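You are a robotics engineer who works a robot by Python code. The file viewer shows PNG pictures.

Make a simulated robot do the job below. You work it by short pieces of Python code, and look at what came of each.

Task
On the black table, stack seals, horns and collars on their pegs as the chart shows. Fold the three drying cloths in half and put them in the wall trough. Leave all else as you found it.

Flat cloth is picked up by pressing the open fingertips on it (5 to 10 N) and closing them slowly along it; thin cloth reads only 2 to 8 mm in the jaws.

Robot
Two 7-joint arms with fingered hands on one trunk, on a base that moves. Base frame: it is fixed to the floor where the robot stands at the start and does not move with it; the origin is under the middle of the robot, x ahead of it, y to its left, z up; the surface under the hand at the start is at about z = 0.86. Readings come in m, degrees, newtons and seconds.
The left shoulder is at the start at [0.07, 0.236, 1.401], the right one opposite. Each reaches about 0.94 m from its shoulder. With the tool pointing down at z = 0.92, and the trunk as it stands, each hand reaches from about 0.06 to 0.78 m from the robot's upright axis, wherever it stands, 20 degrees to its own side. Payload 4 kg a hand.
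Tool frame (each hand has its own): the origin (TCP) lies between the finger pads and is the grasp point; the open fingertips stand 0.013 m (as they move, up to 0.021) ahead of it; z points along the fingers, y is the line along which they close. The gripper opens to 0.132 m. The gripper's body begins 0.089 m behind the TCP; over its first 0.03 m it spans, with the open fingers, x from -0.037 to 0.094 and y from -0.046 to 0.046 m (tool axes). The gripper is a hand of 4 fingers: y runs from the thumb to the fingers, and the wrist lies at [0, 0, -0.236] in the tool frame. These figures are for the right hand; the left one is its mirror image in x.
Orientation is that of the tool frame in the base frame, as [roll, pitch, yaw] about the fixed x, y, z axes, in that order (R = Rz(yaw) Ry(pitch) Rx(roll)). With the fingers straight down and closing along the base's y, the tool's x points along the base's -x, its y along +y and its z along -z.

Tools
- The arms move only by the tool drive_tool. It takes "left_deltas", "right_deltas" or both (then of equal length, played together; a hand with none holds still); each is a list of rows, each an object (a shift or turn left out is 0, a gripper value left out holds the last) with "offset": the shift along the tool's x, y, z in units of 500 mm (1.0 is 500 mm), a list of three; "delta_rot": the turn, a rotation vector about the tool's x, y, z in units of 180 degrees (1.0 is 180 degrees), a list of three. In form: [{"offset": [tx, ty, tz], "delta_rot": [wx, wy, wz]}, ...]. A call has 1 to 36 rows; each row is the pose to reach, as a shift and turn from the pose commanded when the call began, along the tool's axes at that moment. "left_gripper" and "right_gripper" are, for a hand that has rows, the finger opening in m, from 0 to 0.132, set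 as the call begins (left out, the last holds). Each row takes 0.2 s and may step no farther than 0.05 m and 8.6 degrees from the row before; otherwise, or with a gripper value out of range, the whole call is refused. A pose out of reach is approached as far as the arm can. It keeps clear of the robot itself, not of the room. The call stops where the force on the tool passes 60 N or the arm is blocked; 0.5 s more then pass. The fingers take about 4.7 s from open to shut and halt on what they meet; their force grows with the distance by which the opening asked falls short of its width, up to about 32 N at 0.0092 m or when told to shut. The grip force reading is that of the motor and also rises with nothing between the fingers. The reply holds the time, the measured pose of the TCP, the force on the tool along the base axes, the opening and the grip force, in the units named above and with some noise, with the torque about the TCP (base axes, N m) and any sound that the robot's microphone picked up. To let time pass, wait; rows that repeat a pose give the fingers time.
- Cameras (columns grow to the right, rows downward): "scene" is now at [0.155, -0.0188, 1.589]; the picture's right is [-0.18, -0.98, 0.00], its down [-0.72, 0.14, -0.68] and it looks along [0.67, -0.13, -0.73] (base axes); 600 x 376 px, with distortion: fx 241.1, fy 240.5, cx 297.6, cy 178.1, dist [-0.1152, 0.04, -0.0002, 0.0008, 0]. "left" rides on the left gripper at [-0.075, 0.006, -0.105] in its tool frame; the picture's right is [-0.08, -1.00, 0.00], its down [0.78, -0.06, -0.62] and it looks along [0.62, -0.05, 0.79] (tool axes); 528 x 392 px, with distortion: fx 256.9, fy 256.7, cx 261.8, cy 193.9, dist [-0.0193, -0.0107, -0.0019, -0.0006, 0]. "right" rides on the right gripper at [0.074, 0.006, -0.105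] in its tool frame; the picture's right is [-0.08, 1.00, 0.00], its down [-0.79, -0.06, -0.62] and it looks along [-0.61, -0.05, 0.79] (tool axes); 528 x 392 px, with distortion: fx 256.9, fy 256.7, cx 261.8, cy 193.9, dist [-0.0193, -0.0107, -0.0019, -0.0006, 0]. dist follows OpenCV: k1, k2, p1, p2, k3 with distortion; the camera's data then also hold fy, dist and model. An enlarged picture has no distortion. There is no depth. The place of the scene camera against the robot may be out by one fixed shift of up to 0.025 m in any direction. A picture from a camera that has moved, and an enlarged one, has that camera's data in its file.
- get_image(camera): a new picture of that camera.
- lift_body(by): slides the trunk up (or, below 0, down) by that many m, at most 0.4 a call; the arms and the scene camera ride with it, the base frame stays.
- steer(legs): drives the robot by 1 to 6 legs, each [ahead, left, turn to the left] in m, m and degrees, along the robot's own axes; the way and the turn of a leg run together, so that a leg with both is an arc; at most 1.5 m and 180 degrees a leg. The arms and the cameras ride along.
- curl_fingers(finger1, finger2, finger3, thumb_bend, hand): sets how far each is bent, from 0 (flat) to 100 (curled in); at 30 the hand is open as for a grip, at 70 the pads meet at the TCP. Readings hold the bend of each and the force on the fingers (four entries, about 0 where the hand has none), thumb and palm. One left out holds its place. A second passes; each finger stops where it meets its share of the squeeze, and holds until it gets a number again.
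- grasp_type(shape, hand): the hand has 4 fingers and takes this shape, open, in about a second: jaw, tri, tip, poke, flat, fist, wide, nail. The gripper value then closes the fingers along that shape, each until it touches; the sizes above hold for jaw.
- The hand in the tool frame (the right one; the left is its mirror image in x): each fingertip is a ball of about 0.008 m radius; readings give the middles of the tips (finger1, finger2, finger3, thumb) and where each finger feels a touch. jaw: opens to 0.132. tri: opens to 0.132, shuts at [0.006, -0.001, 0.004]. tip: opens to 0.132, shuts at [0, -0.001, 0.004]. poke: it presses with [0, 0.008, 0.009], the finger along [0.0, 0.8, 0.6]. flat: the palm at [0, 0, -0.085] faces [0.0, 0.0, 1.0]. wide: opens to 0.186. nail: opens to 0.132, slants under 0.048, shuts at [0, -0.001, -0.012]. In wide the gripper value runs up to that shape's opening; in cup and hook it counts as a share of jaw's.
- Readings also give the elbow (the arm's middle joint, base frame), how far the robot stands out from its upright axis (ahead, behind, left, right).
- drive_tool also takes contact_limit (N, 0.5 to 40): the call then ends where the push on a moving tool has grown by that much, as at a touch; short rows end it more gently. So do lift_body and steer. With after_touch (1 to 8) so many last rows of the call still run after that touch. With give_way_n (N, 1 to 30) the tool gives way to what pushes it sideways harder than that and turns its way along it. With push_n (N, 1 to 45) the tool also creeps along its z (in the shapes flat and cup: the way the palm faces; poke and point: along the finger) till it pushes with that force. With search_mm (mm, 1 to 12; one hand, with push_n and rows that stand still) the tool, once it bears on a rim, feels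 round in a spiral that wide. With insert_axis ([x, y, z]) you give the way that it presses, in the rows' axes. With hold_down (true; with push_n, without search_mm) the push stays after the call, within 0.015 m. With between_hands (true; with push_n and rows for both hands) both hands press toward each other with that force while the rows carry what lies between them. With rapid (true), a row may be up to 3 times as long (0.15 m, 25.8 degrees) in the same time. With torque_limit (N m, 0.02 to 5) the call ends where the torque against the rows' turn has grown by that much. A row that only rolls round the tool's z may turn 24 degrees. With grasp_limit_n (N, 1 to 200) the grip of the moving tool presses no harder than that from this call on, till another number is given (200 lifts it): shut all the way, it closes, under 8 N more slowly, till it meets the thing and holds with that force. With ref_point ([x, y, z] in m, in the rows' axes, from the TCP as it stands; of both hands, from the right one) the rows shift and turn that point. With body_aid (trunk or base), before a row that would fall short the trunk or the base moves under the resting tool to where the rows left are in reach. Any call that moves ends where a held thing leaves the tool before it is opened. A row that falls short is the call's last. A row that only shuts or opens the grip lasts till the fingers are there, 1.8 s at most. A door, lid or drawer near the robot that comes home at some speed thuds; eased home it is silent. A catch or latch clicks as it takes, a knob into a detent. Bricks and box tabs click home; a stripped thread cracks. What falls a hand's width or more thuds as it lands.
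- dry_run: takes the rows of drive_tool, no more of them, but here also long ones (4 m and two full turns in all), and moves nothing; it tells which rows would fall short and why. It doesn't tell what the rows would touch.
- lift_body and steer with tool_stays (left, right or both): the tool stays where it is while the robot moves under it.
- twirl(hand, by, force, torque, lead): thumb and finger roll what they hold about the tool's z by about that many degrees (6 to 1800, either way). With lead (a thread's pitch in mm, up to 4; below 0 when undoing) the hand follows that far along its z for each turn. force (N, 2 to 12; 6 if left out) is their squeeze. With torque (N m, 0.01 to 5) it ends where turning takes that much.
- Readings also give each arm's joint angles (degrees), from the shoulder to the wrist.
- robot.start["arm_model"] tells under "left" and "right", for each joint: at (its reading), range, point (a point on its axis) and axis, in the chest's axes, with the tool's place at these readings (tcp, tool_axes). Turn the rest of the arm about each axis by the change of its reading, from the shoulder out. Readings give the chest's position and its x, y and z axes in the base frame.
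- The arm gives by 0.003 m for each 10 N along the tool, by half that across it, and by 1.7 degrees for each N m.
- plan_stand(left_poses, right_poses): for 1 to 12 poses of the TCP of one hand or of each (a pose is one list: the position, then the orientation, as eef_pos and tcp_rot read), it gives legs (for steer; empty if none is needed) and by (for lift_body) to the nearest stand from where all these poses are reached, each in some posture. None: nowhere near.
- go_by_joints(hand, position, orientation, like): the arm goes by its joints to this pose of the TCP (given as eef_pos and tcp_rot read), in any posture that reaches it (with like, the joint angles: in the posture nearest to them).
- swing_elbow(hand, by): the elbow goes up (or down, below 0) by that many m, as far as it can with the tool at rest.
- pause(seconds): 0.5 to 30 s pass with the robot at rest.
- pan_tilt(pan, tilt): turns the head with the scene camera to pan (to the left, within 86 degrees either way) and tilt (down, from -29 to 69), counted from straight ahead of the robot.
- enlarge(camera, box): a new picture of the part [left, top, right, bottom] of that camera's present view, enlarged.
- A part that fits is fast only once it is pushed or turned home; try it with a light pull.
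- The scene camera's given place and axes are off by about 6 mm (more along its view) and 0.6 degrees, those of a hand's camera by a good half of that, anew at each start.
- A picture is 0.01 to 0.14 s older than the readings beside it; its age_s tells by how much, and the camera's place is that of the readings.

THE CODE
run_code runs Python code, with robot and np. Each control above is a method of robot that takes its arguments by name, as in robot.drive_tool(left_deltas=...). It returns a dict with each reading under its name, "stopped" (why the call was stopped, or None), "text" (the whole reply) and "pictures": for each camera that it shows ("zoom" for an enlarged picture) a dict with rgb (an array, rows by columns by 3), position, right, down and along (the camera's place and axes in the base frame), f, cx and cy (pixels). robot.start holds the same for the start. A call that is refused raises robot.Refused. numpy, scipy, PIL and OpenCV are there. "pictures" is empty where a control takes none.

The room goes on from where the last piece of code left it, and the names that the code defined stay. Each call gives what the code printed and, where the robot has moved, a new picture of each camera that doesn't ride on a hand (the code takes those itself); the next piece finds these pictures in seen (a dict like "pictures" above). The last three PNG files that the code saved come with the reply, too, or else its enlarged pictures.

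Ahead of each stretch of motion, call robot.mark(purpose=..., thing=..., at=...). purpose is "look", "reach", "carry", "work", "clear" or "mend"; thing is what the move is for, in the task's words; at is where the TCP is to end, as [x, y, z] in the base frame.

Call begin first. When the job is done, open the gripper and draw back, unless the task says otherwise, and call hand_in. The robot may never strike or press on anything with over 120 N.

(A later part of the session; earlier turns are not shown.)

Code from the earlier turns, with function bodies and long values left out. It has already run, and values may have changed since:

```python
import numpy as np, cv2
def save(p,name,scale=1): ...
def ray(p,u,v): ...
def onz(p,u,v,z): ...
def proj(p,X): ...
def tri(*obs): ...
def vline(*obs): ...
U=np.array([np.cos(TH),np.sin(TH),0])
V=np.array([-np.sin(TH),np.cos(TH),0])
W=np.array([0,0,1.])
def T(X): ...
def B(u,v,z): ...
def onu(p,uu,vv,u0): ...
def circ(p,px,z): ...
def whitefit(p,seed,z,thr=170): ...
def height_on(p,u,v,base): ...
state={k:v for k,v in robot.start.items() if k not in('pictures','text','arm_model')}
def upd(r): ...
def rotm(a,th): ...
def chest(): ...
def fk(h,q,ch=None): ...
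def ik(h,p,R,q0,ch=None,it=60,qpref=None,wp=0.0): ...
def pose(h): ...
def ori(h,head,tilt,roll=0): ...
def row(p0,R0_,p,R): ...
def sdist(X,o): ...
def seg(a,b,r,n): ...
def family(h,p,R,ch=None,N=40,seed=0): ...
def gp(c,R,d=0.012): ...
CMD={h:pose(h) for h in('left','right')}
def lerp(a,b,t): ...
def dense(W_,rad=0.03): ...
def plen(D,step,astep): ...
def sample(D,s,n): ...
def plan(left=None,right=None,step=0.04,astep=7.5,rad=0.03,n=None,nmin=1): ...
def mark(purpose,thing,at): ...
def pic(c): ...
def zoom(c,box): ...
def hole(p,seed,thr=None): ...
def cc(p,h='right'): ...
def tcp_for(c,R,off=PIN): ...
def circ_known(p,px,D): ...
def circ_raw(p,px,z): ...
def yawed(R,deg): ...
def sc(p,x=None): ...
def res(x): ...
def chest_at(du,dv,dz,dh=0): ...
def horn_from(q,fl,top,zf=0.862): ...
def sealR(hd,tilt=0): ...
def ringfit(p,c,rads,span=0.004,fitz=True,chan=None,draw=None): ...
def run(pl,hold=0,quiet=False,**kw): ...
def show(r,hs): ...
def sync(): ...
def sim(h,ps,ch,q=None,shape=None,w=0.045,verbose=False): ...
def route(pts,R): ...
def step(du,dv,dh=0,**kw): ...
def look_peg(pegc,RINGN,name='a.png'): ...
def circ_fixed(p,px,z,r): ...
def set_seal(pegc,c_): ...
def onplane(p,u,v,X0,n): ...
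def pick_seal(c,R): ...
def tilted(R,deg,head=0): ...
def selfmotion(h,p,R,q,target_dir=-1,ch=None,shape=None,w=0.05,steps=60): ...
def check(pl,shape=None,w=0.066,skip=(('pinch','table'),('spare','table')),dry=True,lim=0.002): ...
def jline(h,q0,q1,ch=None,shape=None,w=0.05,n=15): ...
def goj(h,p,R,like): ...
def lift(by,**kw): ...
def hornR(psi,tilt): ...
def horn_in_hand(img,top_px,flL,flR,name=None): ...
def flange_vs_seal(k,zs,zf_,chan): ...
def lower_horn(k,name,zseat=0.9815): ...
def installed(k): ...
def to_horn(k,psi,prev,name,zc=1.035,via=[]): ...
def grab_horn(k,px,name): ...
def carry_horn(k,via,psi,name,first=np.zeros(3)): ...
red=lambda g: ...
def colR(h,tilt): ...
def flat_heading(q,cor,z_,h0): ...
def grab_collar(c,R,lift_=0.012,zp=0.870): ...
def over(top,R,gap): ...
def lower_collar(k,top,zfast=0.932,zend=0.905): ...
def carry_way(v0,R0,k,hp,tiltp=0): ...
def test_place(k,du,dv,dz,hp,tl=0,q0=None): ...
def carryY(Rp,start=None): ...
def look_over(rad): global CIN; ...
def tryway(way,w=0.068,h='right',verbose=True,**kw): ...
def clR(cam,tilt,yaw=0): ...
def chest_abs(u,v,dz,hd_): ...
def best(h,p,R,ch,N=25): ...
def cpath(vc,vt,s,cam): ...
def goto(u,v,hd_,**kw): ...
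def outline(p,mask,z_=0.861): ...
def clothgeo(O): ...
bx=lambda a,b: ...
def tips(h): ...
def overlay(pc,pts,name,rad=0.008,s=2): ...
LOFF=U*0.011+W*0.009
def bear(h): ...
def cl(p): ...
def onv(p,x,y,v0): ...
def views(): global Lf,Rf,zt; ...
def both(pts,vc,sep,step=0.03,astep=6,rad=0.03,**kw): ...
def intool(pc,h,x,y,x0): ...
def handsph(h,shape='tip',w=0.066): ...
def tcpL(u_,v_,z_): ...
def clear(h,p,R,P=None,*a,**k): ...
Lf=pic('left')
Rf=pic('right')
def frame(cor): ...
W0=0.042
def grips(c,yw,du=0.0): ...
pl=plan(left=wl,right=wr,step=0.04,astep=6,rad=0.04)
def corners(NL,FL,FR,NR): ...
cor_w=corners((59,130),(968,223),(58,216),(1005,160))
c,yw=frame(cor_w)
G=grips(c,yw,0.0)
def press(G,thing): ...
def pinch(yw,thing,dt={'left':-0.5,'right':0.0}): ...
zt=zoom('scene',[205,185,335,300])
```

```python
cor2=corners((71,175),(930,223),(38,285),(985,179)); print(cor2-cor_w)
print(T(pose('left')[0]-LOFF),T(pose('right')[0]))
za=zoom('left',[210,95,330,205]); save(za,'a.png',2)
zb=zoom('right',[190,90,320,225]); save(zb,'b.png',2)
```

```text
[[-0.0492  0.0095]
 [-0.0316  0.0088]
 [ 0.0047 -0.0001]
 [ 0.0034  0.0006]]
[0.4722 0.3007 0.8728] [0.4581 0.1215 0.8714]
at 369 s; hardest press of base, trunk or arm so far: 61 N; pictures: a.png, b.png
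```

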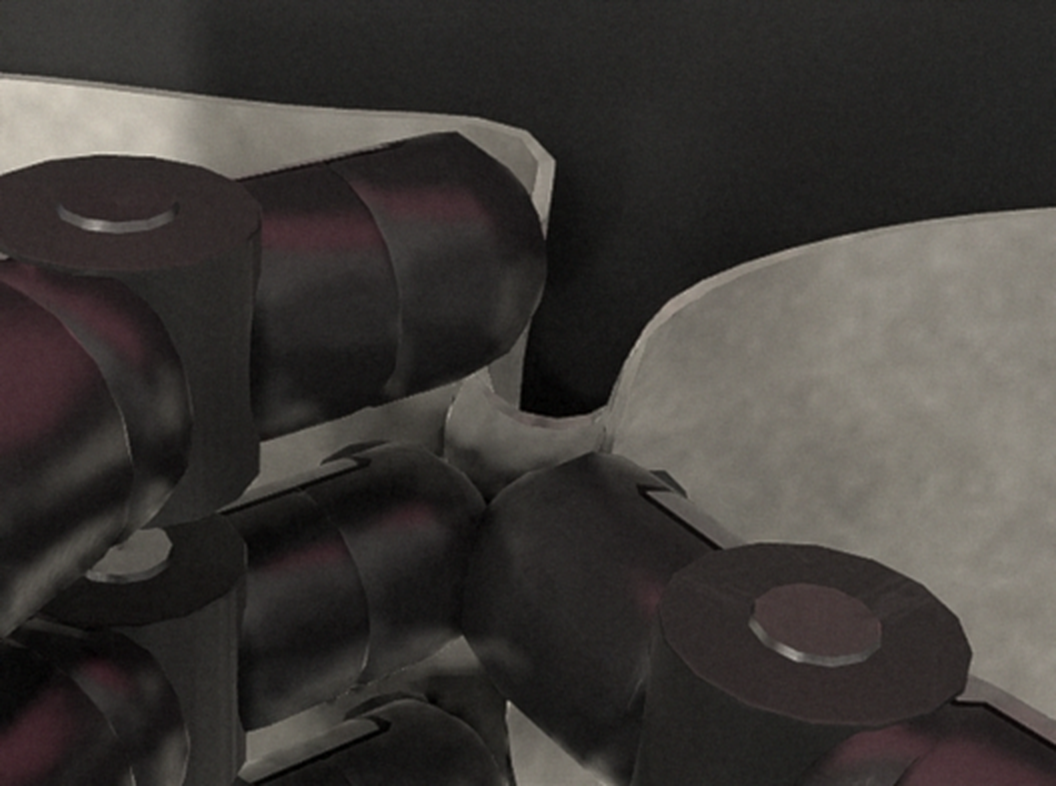

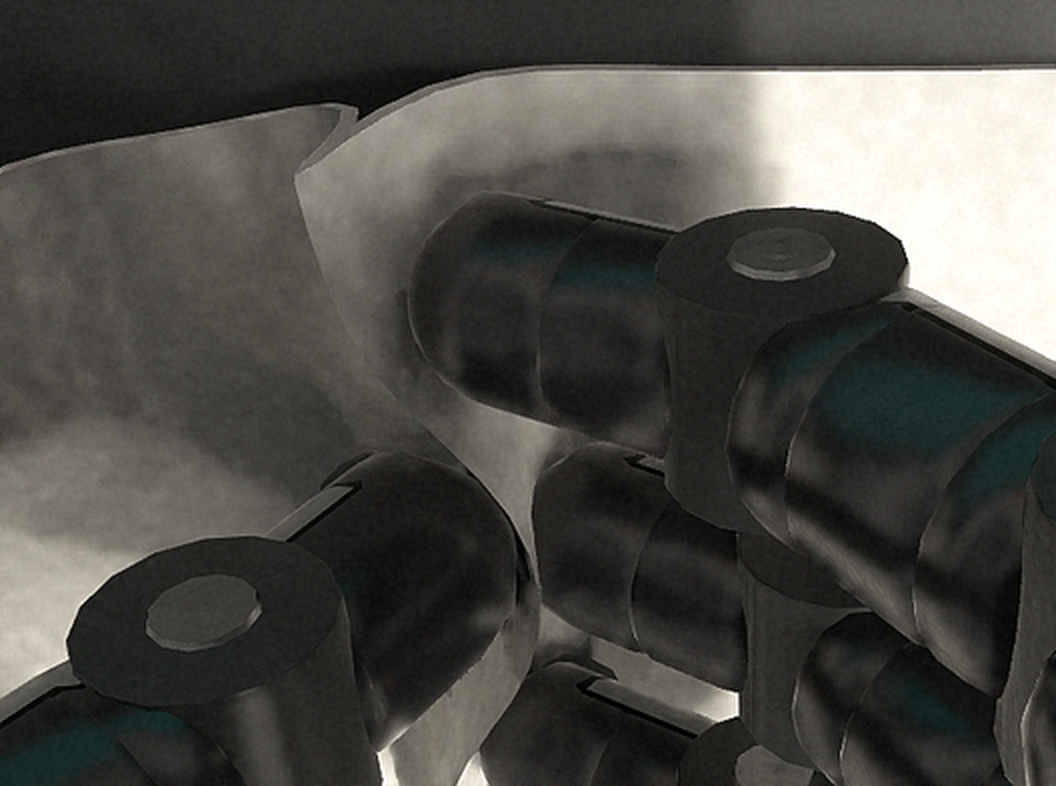

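```python
r=run({h:[(CMD[h][0]+W*d,CMD[h][1]) for d in (0.003,0.008,0.014,0.02)] for h in('left','right')})
print(state['left_fingertips'],state['left_bend']); print(state['right_fingertips'],state['right_bend'])
views(); zt=zoom('scene',[205,185,335,300]); save(zt,'c.png',2)
```

```text
left T [0.4827 0.3011 0.9   ] err [-0.0005  0.0004 -0.0018] ang 0.1 F [-0.2, 0.1, 0.1] w 0.0029 ff [0.1, 0.0, 0.1, 0.0, 0.0] touch None q [22.7, -5.6, -5.9, 70.3, -42.4, -94.4, -134.5] elb [0.1492 0.3983 1.1462]
right T [0.4576 0.1206 0.8904] err [-0.0005 -0.0009 -0.001 ] ang 0.0 F [-0.1, -0.4, -0.5] w 0.0005 ff [0.0, 0.1, 0.0, 0.0, 0.1] touch None q [19.1, -6.7, -9.0, 73.4, -36.7, -95.4, -128.2] elb [0.129  0.0106 1.1372]
  t 370.1 stopped stopped in row 4 (left hand): the held thing left the tool; the commanded pose is now the measured one {'hardest press of base, trunk or arm so far': '61 N', 'stops so far': 1} chest z 1.4522
[[-0.0237, 0.0108, 0.0049], [-0.0007, 0.0099, 0.0056], [0.023, 0.0089, 0.0053], [-0.0001, -0.011, 0.0033]] [69.0, 69.0, 70.0, 69.0]
[[0.0229, -0.0022, 0.0051], [0.0002, 0.0013, 0.0048], [-0.0233, -0.0023, 0.0051], [0.0005, -0.0166, 0.0025]] [73.0, 72.0, 74.0, 65.0]
at 370 s; hardest press of base, trunk or arm so far: 61 N; pictures: scene, a.png, b.png, c.png
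```

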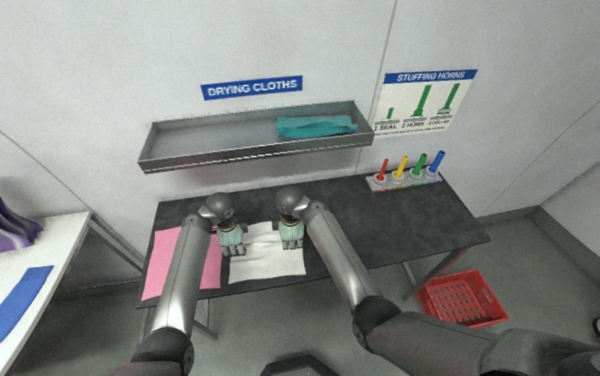

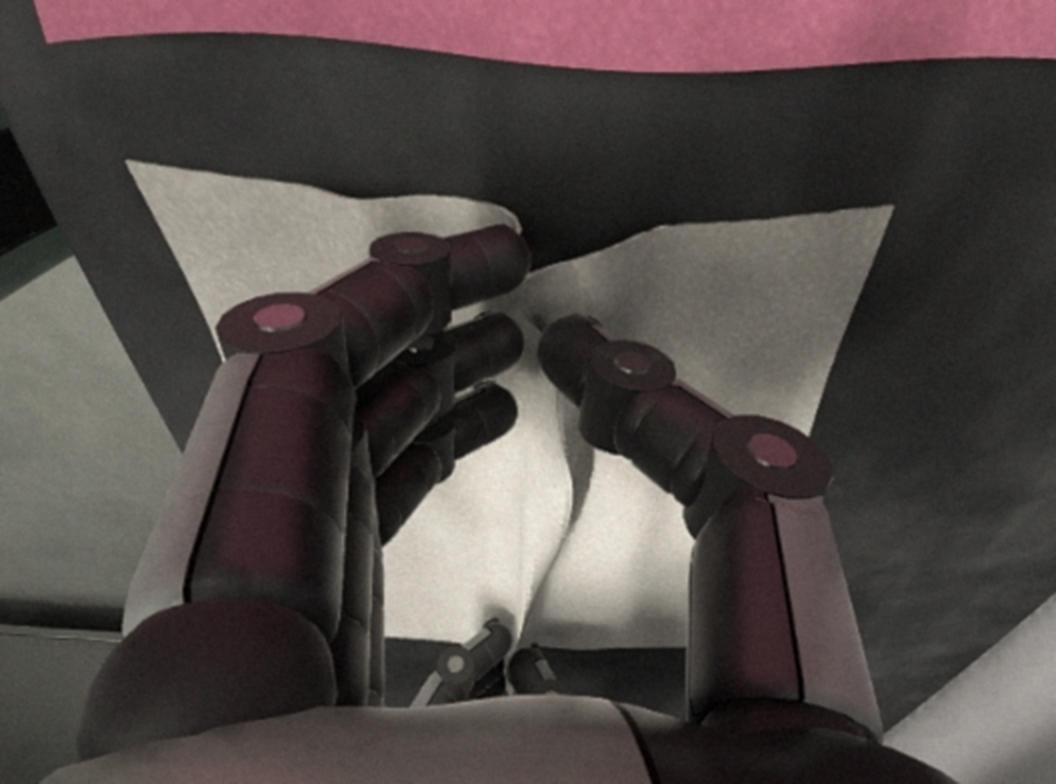

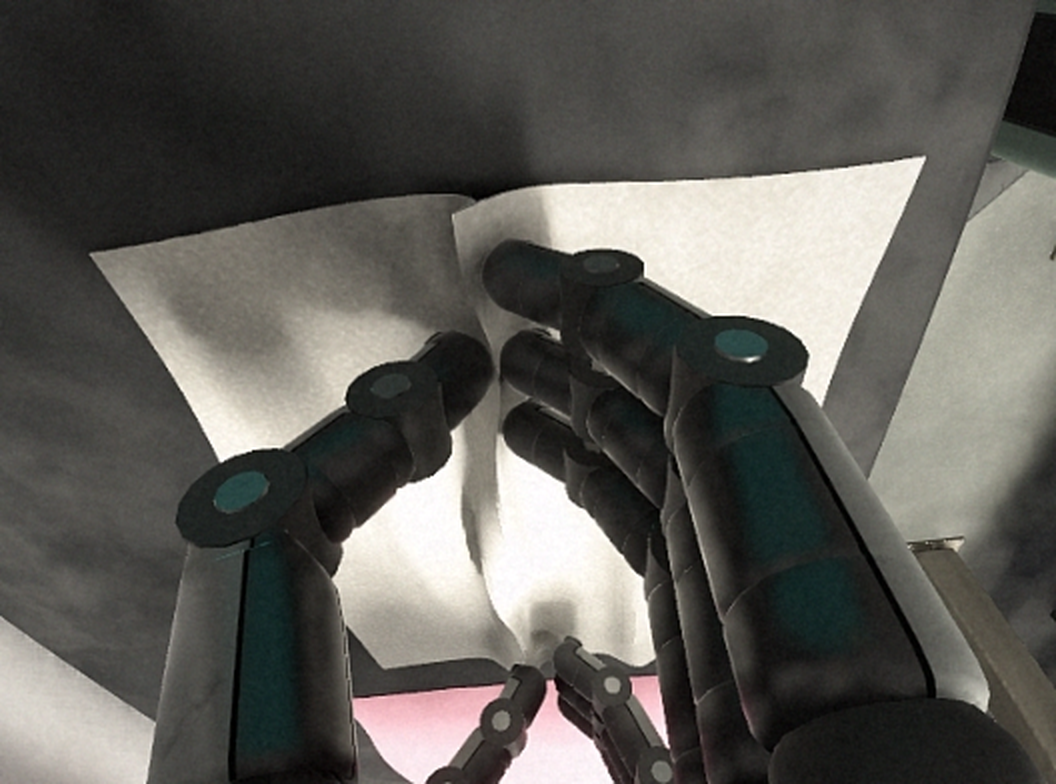

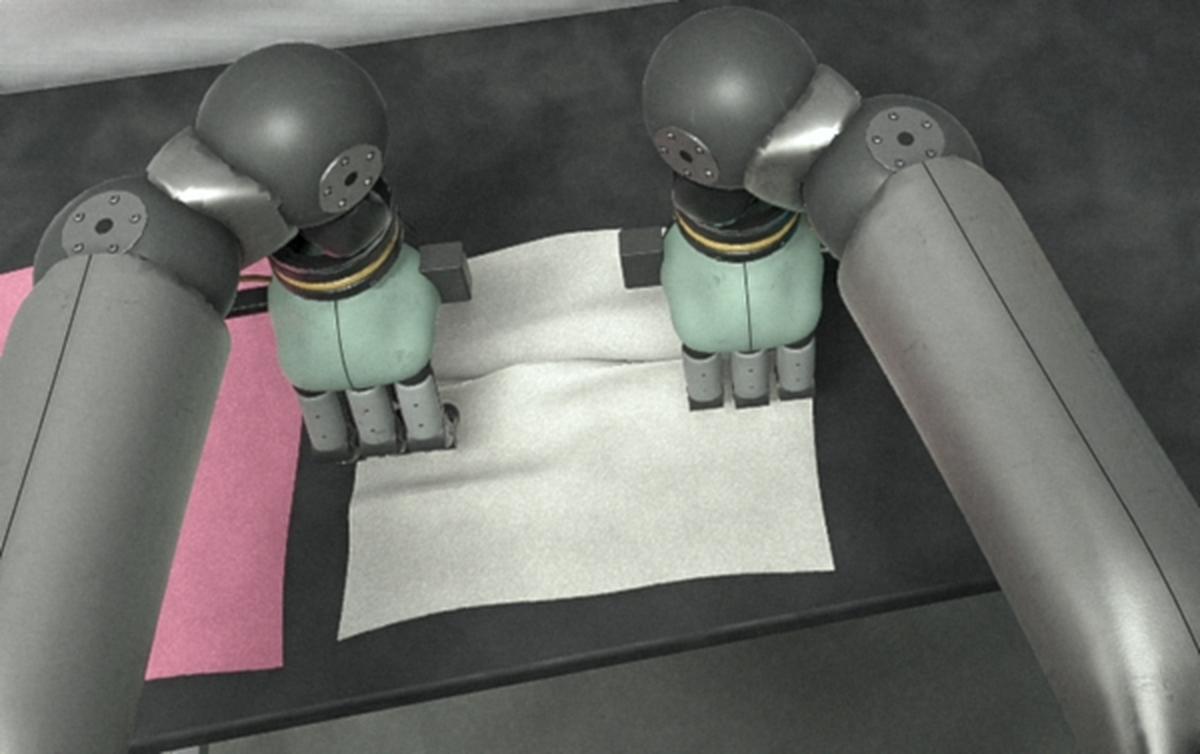

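```python
cor2=corners((125,159),(894,205),(88,254),(925,155)); print(cor2)
mark('mend','white drying cloth',B(0.464,0.121,0.873))
r=run({h:[(CMD[h][0]+W*0.003+U*du_,CMD[h][1])]*2 for h,du_ in(('left',0.0),('right',0.006))},left_gripper=0.036,right_gripper=0.042,grasp_limit_n=13)
views()
za=zoom('left',[180,80,360,240]); save(za,'c.png',2)
```

```text
[[0.571  0.3315]
 [0.5689 0.0844]
 [0.3563 0.0936]
 [0.3719 0.343 ]]
left T [0.4828 0.3013 0.9029] err [ 0.0001  0.0002 -0.0001] ang 0.0 F [-0.4, 0.3, 0.0] w 0.0358 ff [0.0, 0.0, 0.1, 0.1, 0.0] touch None q [22.7, -5.9, -5.5, 70.8, -42.6, -95.0, -134.6] elb [0.1483 0.3973 1.1461]
right T [0.4637 0.1201 0.8937] err [ 0.0001 -0.0006  0.0003] ang 0.0 F [-0.3, -0.4, -0.5] w 0.041 ff [0.0, 0.0, 0.1, 0.0, 0.0] touch None q [20.1, -6.8, -8.7, 72.5, -36.7, -95.5, -128.4] elb [0.1351 0.0104 1.14  ]
  t 371.9 stopped None {'hardest press of base, trunk or arm so far': '61 N', 'stops so far': 1} chest z 1.4522
at 372 s; hardest press of base, trunk or arm so far: 61 N; pictures: scene, a.png, b.png, c.png
```

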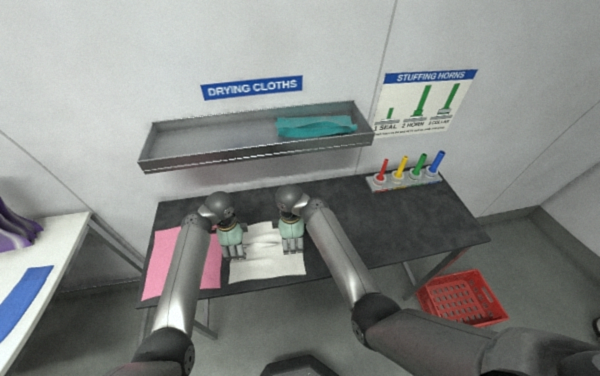

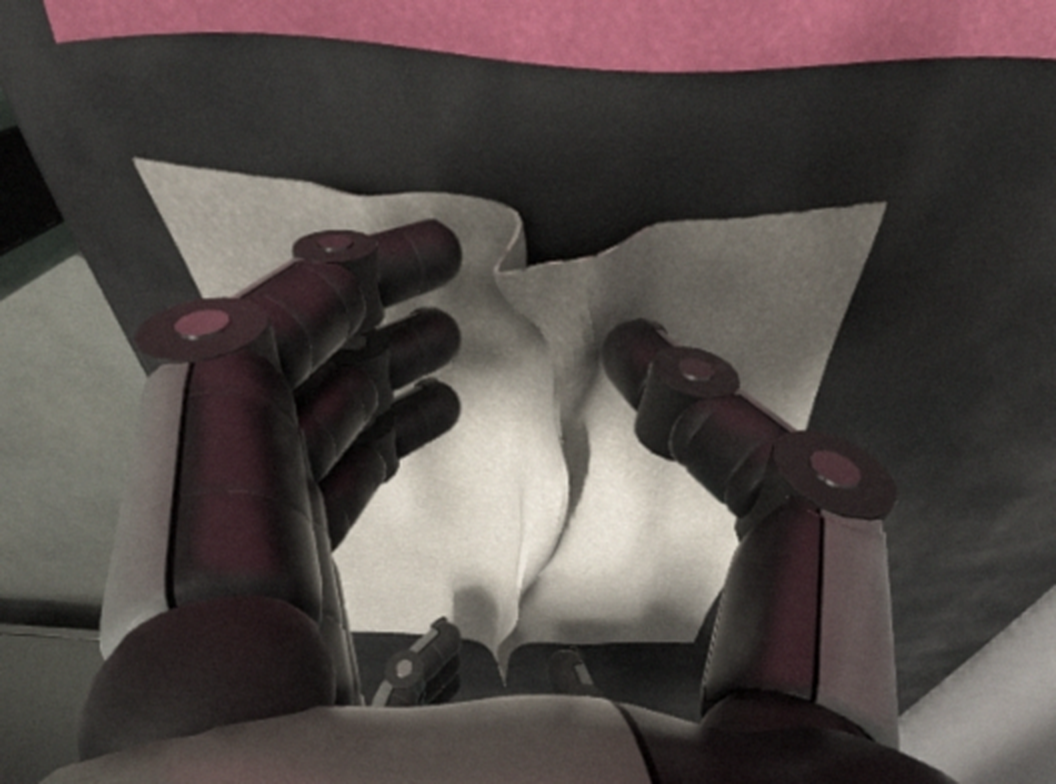

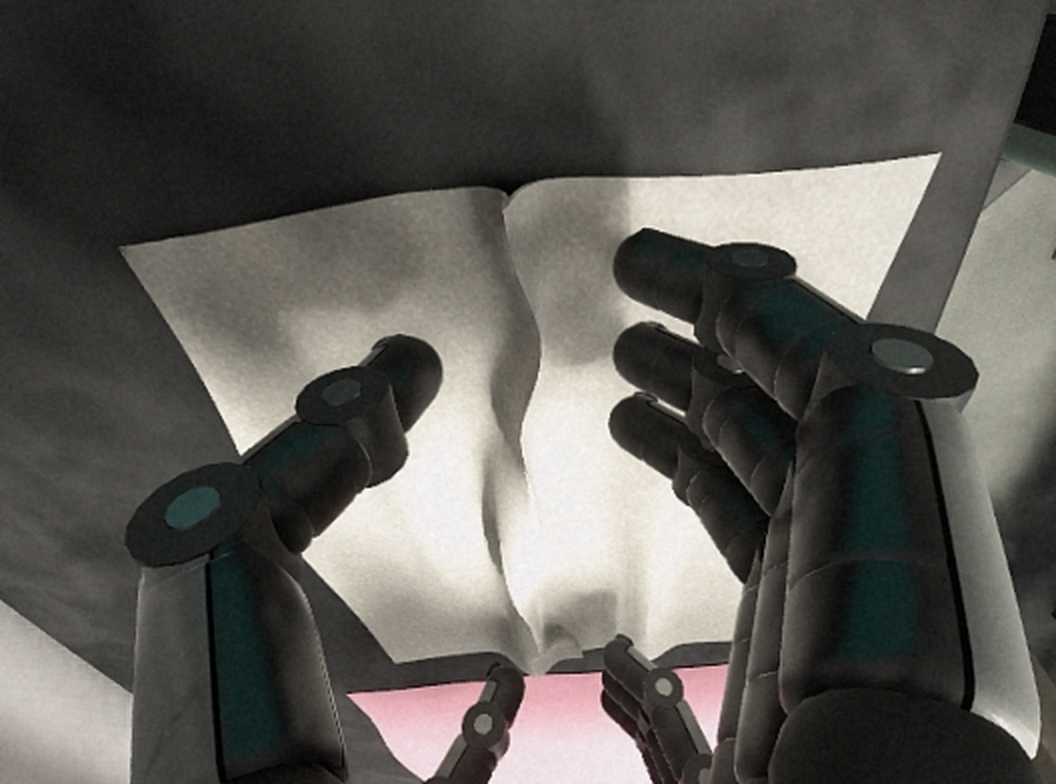

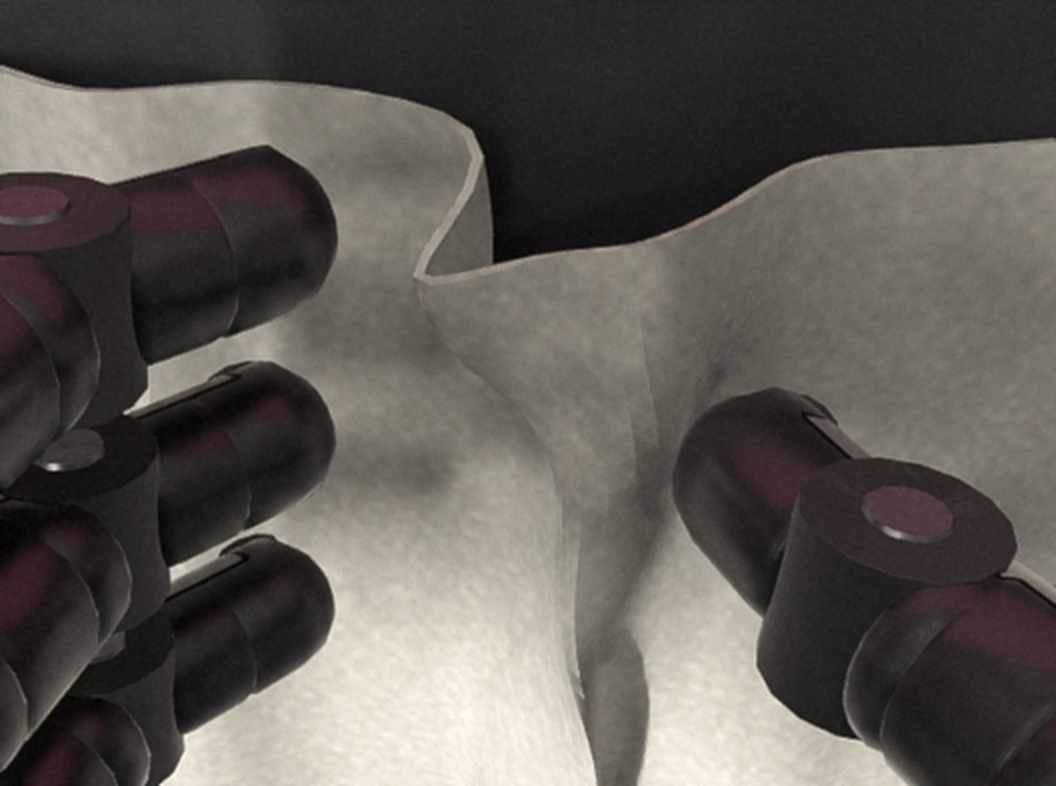

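```python
G={'left':(B(0.4695,0.296,0.873)+LOFF,clR('out',0.4,yw)),'right':(B(0.4645,0.122,0.873),clR('out',-0.8,yw))}
mark('mend','white drying cloth',G['right'][0])
r=run({h:[(G[h][0]+W*0.014,G[h][1]),(G[h][0]+W*0.006,G[h][1]),(G[h][0]+W*0.002,G[h][1])] for h in G},quiet=True,left_gripper=0.040,right_gripper=0.045)
r=run({h:[CMD[h]]*4 for h in G},push_n=4.5)
print(bear('left'),bear('right'))
eu=U*np.cos(np.radians(yw))+V*np.sin(np.radians(yw))
mark('work','white drying cloth',CMD['right'][0]-eu*0.02)
def gather(w1,push=4,lim=16,n=6):
    sh={h:(state[h+'_gripper_width']-w1)/2 for h in('left','right')}
    ts=list(np.linspace(0,1,n+1)[1:])+[1]
    r=run({h:[(CMD[h][0]-eu*sh[h]*t,CMD[h][1]) for t in ts] for h in('left','right')},push_n=push,left_gripper=w1,right_gripper=w1,grasp_limit_n=lim)
    print(bear('left'),bear('right'),state['left_finger_force'],state['right_finger_force'])
    print(state['left_fingertips'],state['left_bend']); print(state['right_fingertips'],state['right_bend'])
gather(0.016,n=5)
views(); zt=zoom('scene',[205,185,335,300]); save(zt,'c.png',2)
```

```text
left T [0.4805 0.2957 0.8824] err [-0.0003 -0.0001 -0.0018] ang 0.1 F [-0.7, 0.3, 4.5] w 0.0401 ff [0.0, 0.0, 0.0, 0.0, 0.0] touch None q [23.0, -4.1, -9.3, 67.6, -41.3, -90.3, -133.1] elb [0.1498 0.4057 1.1461]
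right T [0.4645 0.1219 0.8727] err [ 0.0007  0.0003 -0.0012] ang 0.1 F [-1.4, -1.1, 5.8] w 0.0456 ff [0.0, 0.0, 0.0, 0.0, 0.0] touch None q [21.1, -5.3, -11.3, 68.2, -35.7, -91.0, -127.4] elb [0.1402 0.0031 1.1419]
  t 374.2 stopped None {'hardest press of base, trunk or arm so far': '61 N', 'stops so far': 1} chest z 1.4522
(np.float64(4.5), array([ 0.0168, -0.0063])) (np.float64(5.8), array([0.0074, 0.0082]))
left T [0.4686 0.2971 0.8807] err [ 0.0001  0.0004 -0.0017] ang 0.1 F [-1.9, -0.5, 5.9] w 0.012 ff [0.0, 0.0, 0.0, 0.1, 0.0] touch None q [20.7, -4.1, -8.8, 70.5, -42.2, -91.2, -132.5] elb [0.1378 0.4056 1.1399]
right T [0.4492 0.1226 0.871 ] err [-0.0005 -0.0004 -0.0017] ang 0.2 F [-0.2, 1.1, 3.9] w 0.012 ff [0.1, 0.1, 0.0, 0.0, 0.1] touch None q [18.3, -5.2, -11.4, 71.8, -36.6, -91.9, -126.5] elb [0.1251 0.0025 1.134 ]
  t 375.9 stopped None {'hardest press of base, trunk or arm so far': '61 N', 'stops so far': 1} chest z 1.4523
(np.float64(5.9), array([-0.0008,  0.005 ])) (np.float64(3.9), array([-0.0067,  0.0093])) 3.6 2.5
[[-0.0231, 0.0102, 0.004], [-0.0003, 0.011, 0.0045], [0.0228, 0.0107, 0.0044], [0.0, -0.0094, 0.0003]] [69.0, 69.0, 70.0, 68.0]
[[0.0236, 0.0106, 0.0026], [-0.0003, 0.0121, 0.0044], [-0.0233, 0.0112, 0.0034], [-0.0001, -0.009, 0.0009]] [69.0, 68.0, 69.0, 68.0]
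at 376 s; hardest press of base, trunk or arm so far: 61 N; pictures: scene, a.png, b.png, c.png
```

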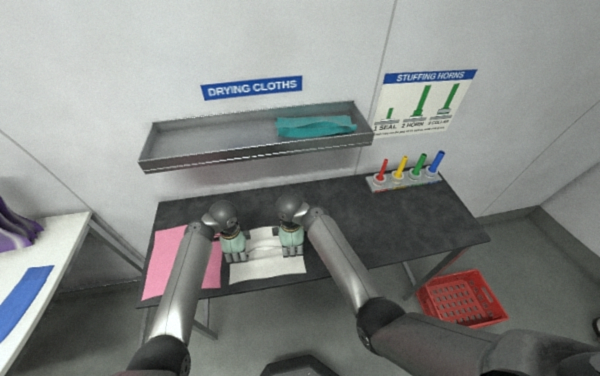

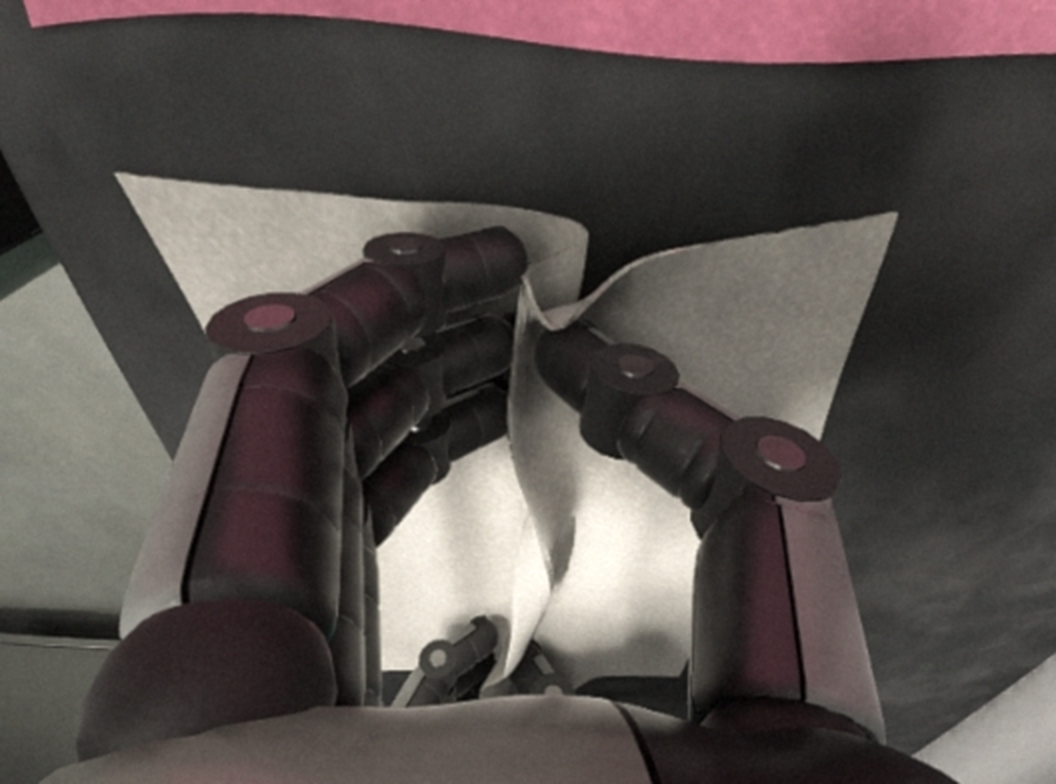

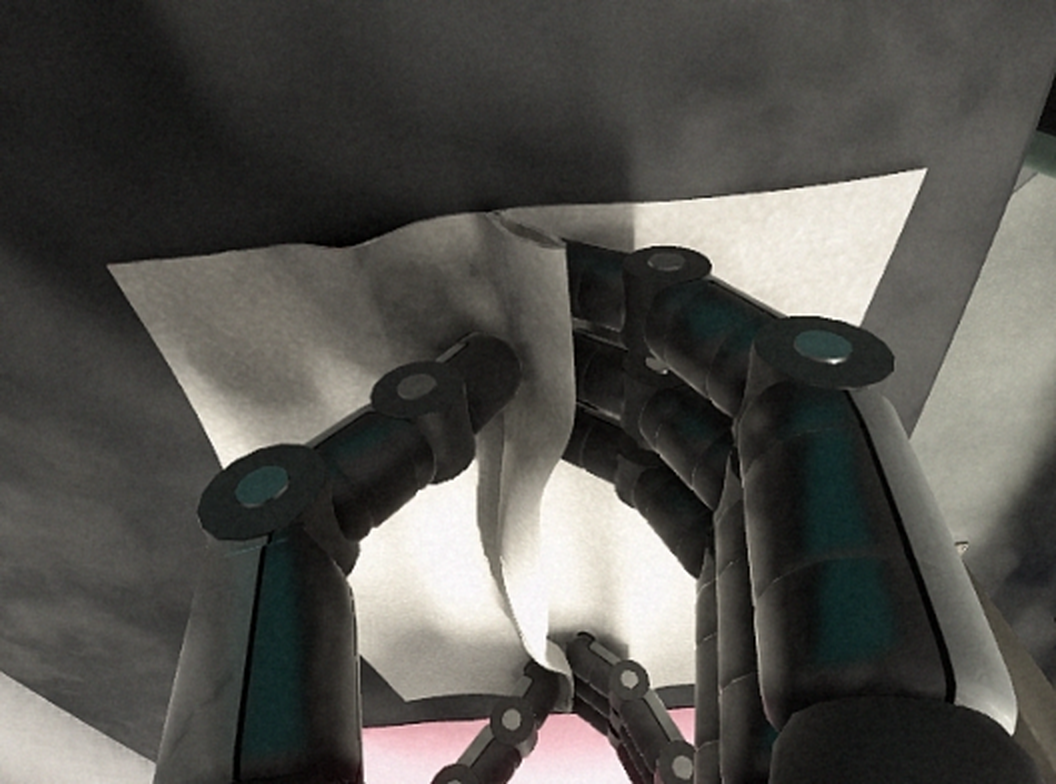

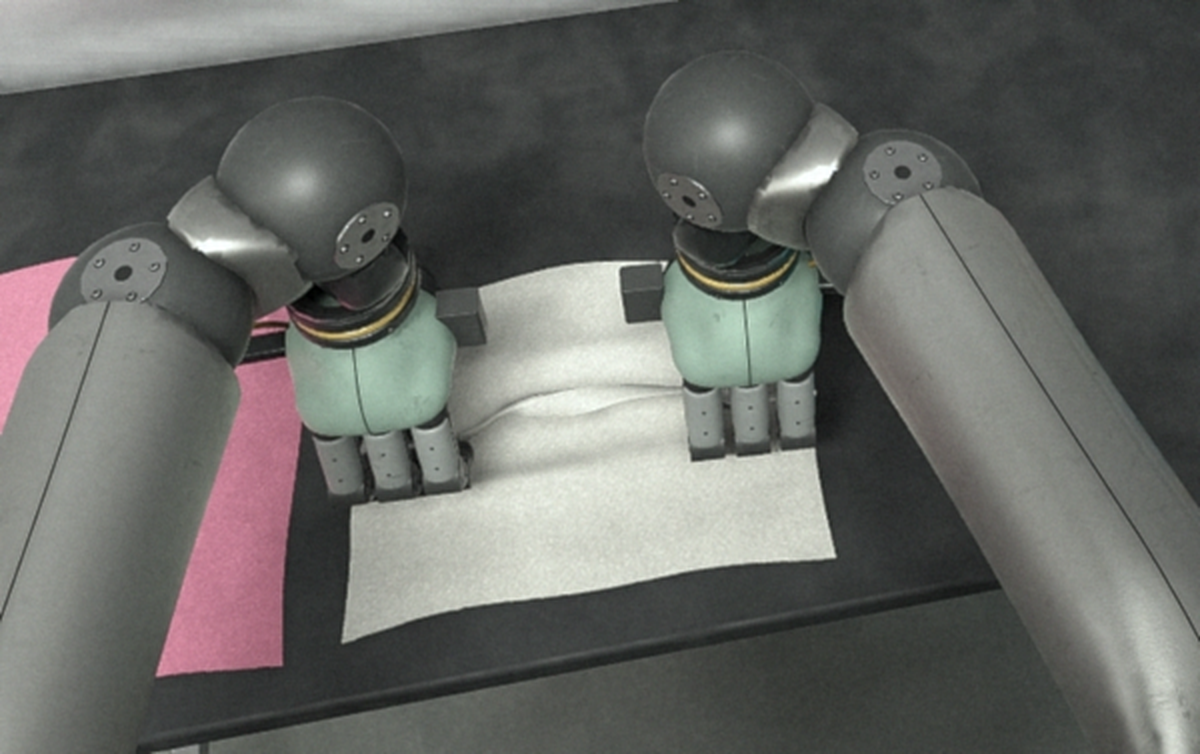

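```python
r=run({h:[CMD[h]]*2 for h in('left','right')},left_gripper=0.002,right_gripper=0.002,grasp_limit_n=14)
print(state['left_finger_force'],state['right_finger_force'])
print(state['left_fingertips'],state['left_bend']); print(state['right_fingertips'],state['right_bend'])
r=run({h:[(CMD[h][0]+W*d,CMD[h][1]) for d in (0.003,0.009,0.018,0.03,0.04)] for h in('left','right')})
views(); zt=zoom('scene',[205,185,335,300]); save(zt,'c.png',2)
```

```text
left T [0.469 0.297 0.881] err [ 0.0004 -0.      0.0003] ang 0.0 F [-0.8, 0.0, 5.3] w 0.0065 ff [0.0, 0.0, 0.0, 0.1, 0.0] touch None q [20.8, -4.1, -8.7, 70.4, -42.2, -91.2, -132.6] elb [0.1388 0.4059 1.1399]
right T [0.4495 0.1229 0.8715] err [0.0003 0.0002 0.0005] ang 0.1 F [-0.7, -0.4, 5.1] w 0.0065 ff [0.0, 0.1, 0.0, 0.0, 0.0] touch None q [18.4, -5.3, -11.3, 71.7, -36.6, -92.0, -126.6] elb [0.1252 0.0026 1.1351]
  t 377.3 stopped None {'hardest press of base, trunk or arm so far': '61 N', 'stops so far': 1} chest z 1.4522
13.4 13.8
[[-0.0227, 0.0045, 0.0022], [-0.0003, 0.011, 0.0045], [0.023, 0.0053, 0.0031], [0.0002, -0.0063, 0.0013]] [72.0, 69.0, 72.0, 69.0]
[[0.0233, 0.0047, 0.0035], [-0.0004, 0.0114, 0.0044], [-0.0229, 0.0054, 0.0033], [0.0001, -0.0058, -0.0003]] [72.0, 68.0, 72.0, 71.0]
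left T [0.4682 0.2965 0.9189] err [-0.0008 -0.0005 -0.0021] ang 0.0 F [-0.3, 0.1, 0.0] w 0.0022 ff [0.0, 0.0, 0.1, 0.1, 0.0] touch None q [19.8, -8.1, -3.4, 76.8, -45.1, -99.1, -133.8] elb [0.1329 0.3849 1.1399]
right T [0.448  0.1221 0.9095] err [-0.0015 -0.0007 -0.002 ] ang 0.0 F [0.3, -0.2, -0.6] w 0.0005 ff [0.1, 0.0, 0.0, 0.1, 0.0] touch None q [17.1, -8.5, -6.9, 78.6, -38.9, -99.5, -127.8] elb [0.1186 0.0199 1.1341]
  t 378.8 stopped None {'hardest press of base, trunk or arm so far': '61 N', 'stops so far': 1} chest z 1.4521
at 379 s; hardest press of base, trunk or arm so far: 61 N; pictures: scene, a.png, b.png, c.png
```

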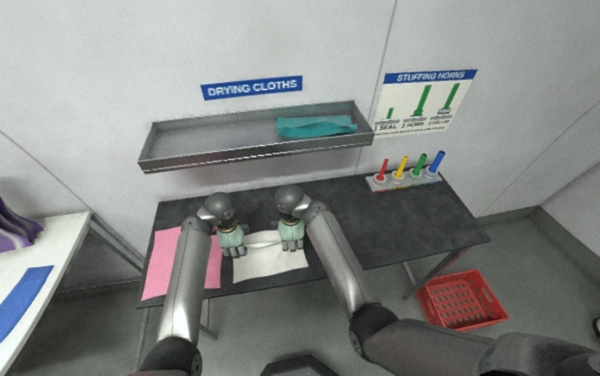

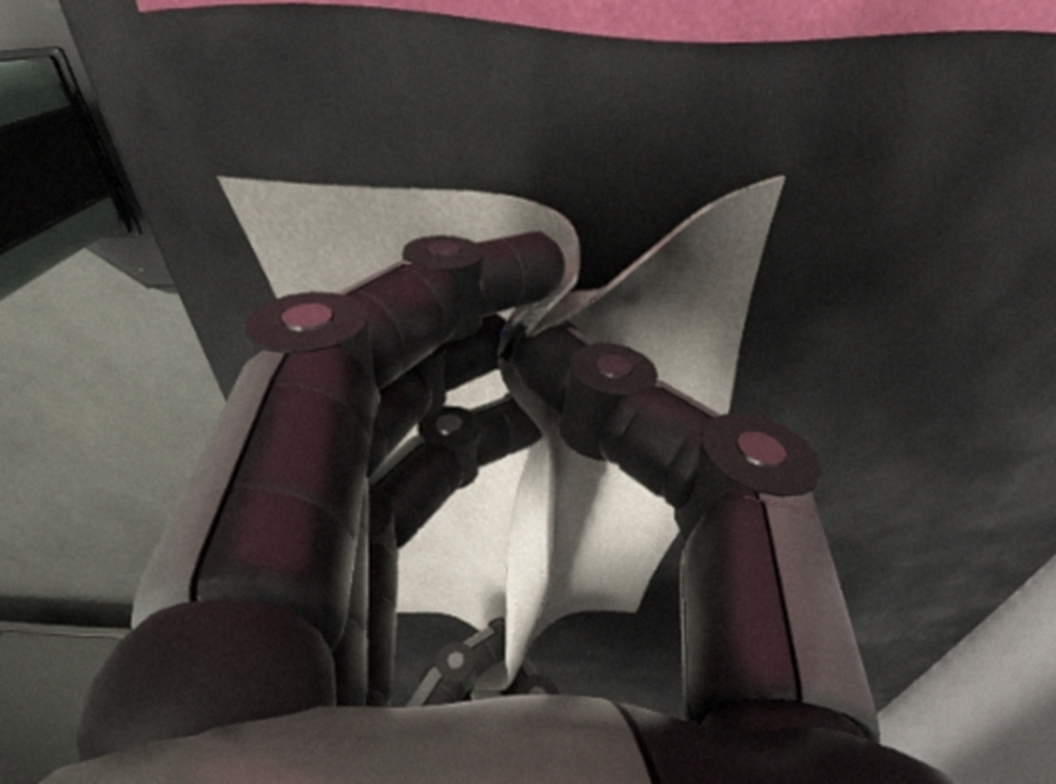

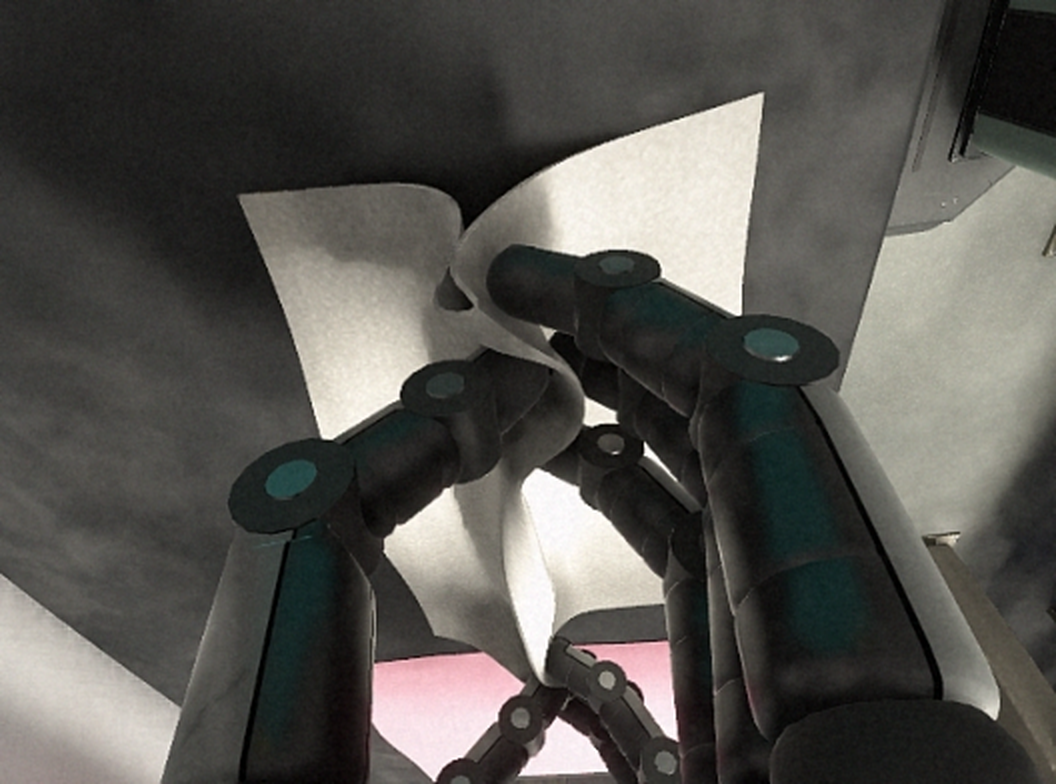

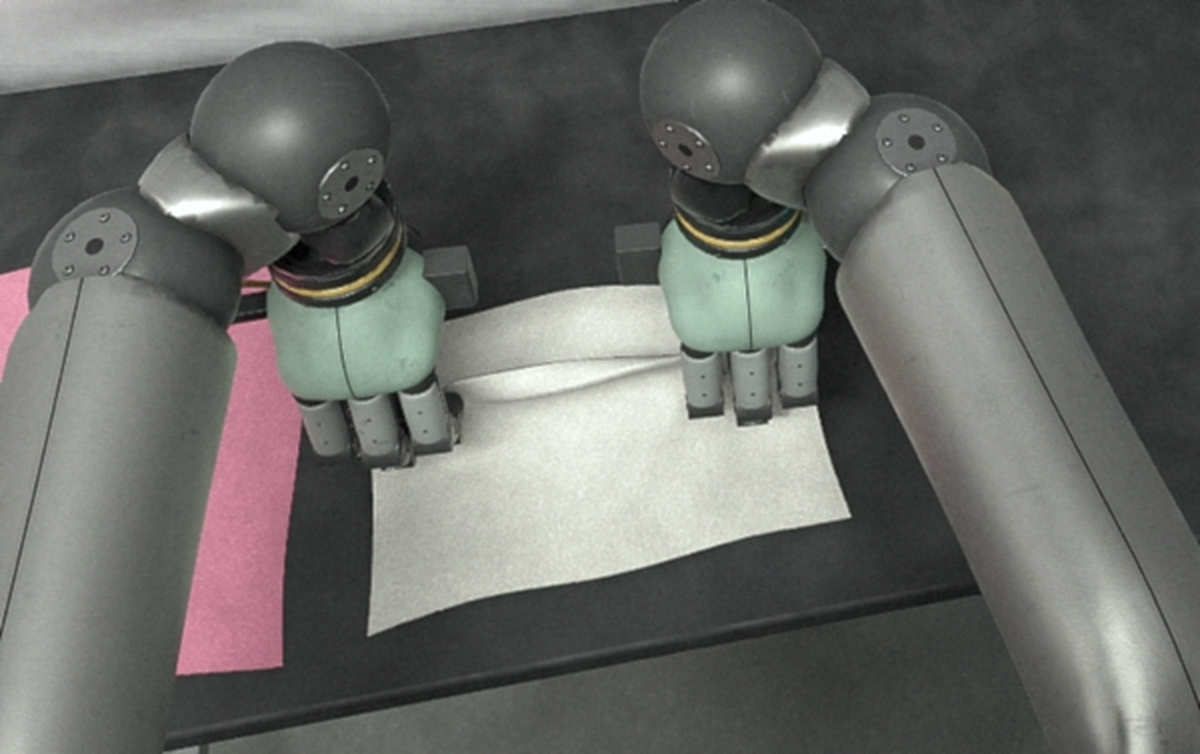

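```python
sep=0.087; vc=0.209
mark('work','white drying cloth',B(0.47,vc-sep,1.03))
def both(pts,vc,sep,step=0.03,astep=6,rad=0.03,dzr=0,**kw):
    f=lambda x:(list(x)+[0])[:5]
    return plan(left=[(B(u_,vc_+sep,z_)+LOFF,clR('out',t_)) for u_,vc_,z_,t_,_ in map(f,pts)],right=[(B(u_,vc_-sep,z_+dr),clR('out',t_)) for u_,vc_,z_,t_,dr in map(f,pts)],step=step,astep=astep,rad=rad,**kw)
pl=both([(0.455,vc,0.96,5),(0.47,vc,1.04,18)],vc,sep,step=0.022)
assert check(pl,w=0.004)
r=run(pl)
views(); zt=zoom('scene',[205,160,335,280]); save(zt,'c.png',2)
```

```text
left 8 rows; ikerr 0.000 q [  15.  -11.   -4.  102.  -47. -105. -130.] margins [ 81.  12. 143.  42.  37.  10.  39.] elbow [0.1068 0.3668 1.1326] [(0.086, 0, 'fore', 'tfloor'), (0.086, 0, 'wrist', 'tfloor'), (0.088, 0, 'fore', 'tlip'), (0.088, 0, 'wrist', 'tlip'), (0.097, 0, 'body', 'tfloor')]
right 8 rows; ikerr 0.000 q [  14.   -9.   -9.  103.  -44. -104. -129.] margins [ 80.  13. 138.  41.  40.  11.  42.] elbow [0.0982 0.0253 1.1278] [(0.089, 0, 'fore', 'tfloor'), (0.089, 0, 'wrist', 'tfloor'), (0.09, 0, 'wrist', 'tlip'), (0.091, 0, 'fore', 'tlip'), (0.097, 7, 'body', 'tfloor')]
['every row is in reach']
left T [0.4819 0.2968 1.0488] err [ 0.0009  0.0008 -0.0002] ang 0.2 F [-0.5, 0.0, -0.1] w 0.0022 ff [0.0, 0.0, 0.0, 0.0, 0.1] touch None q [14.4, -7.6, -9.1, 104.5, -33.7, -104.5, -138.5] elb [0.1016 0.3848 1.1271]
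right T [0.4709 0.1228 1.0396] err [ 0.0009  0.0008 -0.0004] ang 0.4 F [0.4, 0.1, -0.7] w 0.0 ff [0.1, 0.1, 0.1, 0.0, 0.0] touch None q [13.1, -4.5, -15.6, 105.3, -26.0, -102.9, -139.5] elb [0.0949 0.0008 1.123 ]
  t 382.2 stopped None {'hardest press of base, trunk or arm so far': '61 N', 'stops so far': 1} chest z 1.4521
at 383 s; hardest press of base, trunk or arm so far: 61 N; pictures: scene, a.png, b.png, c.png
```

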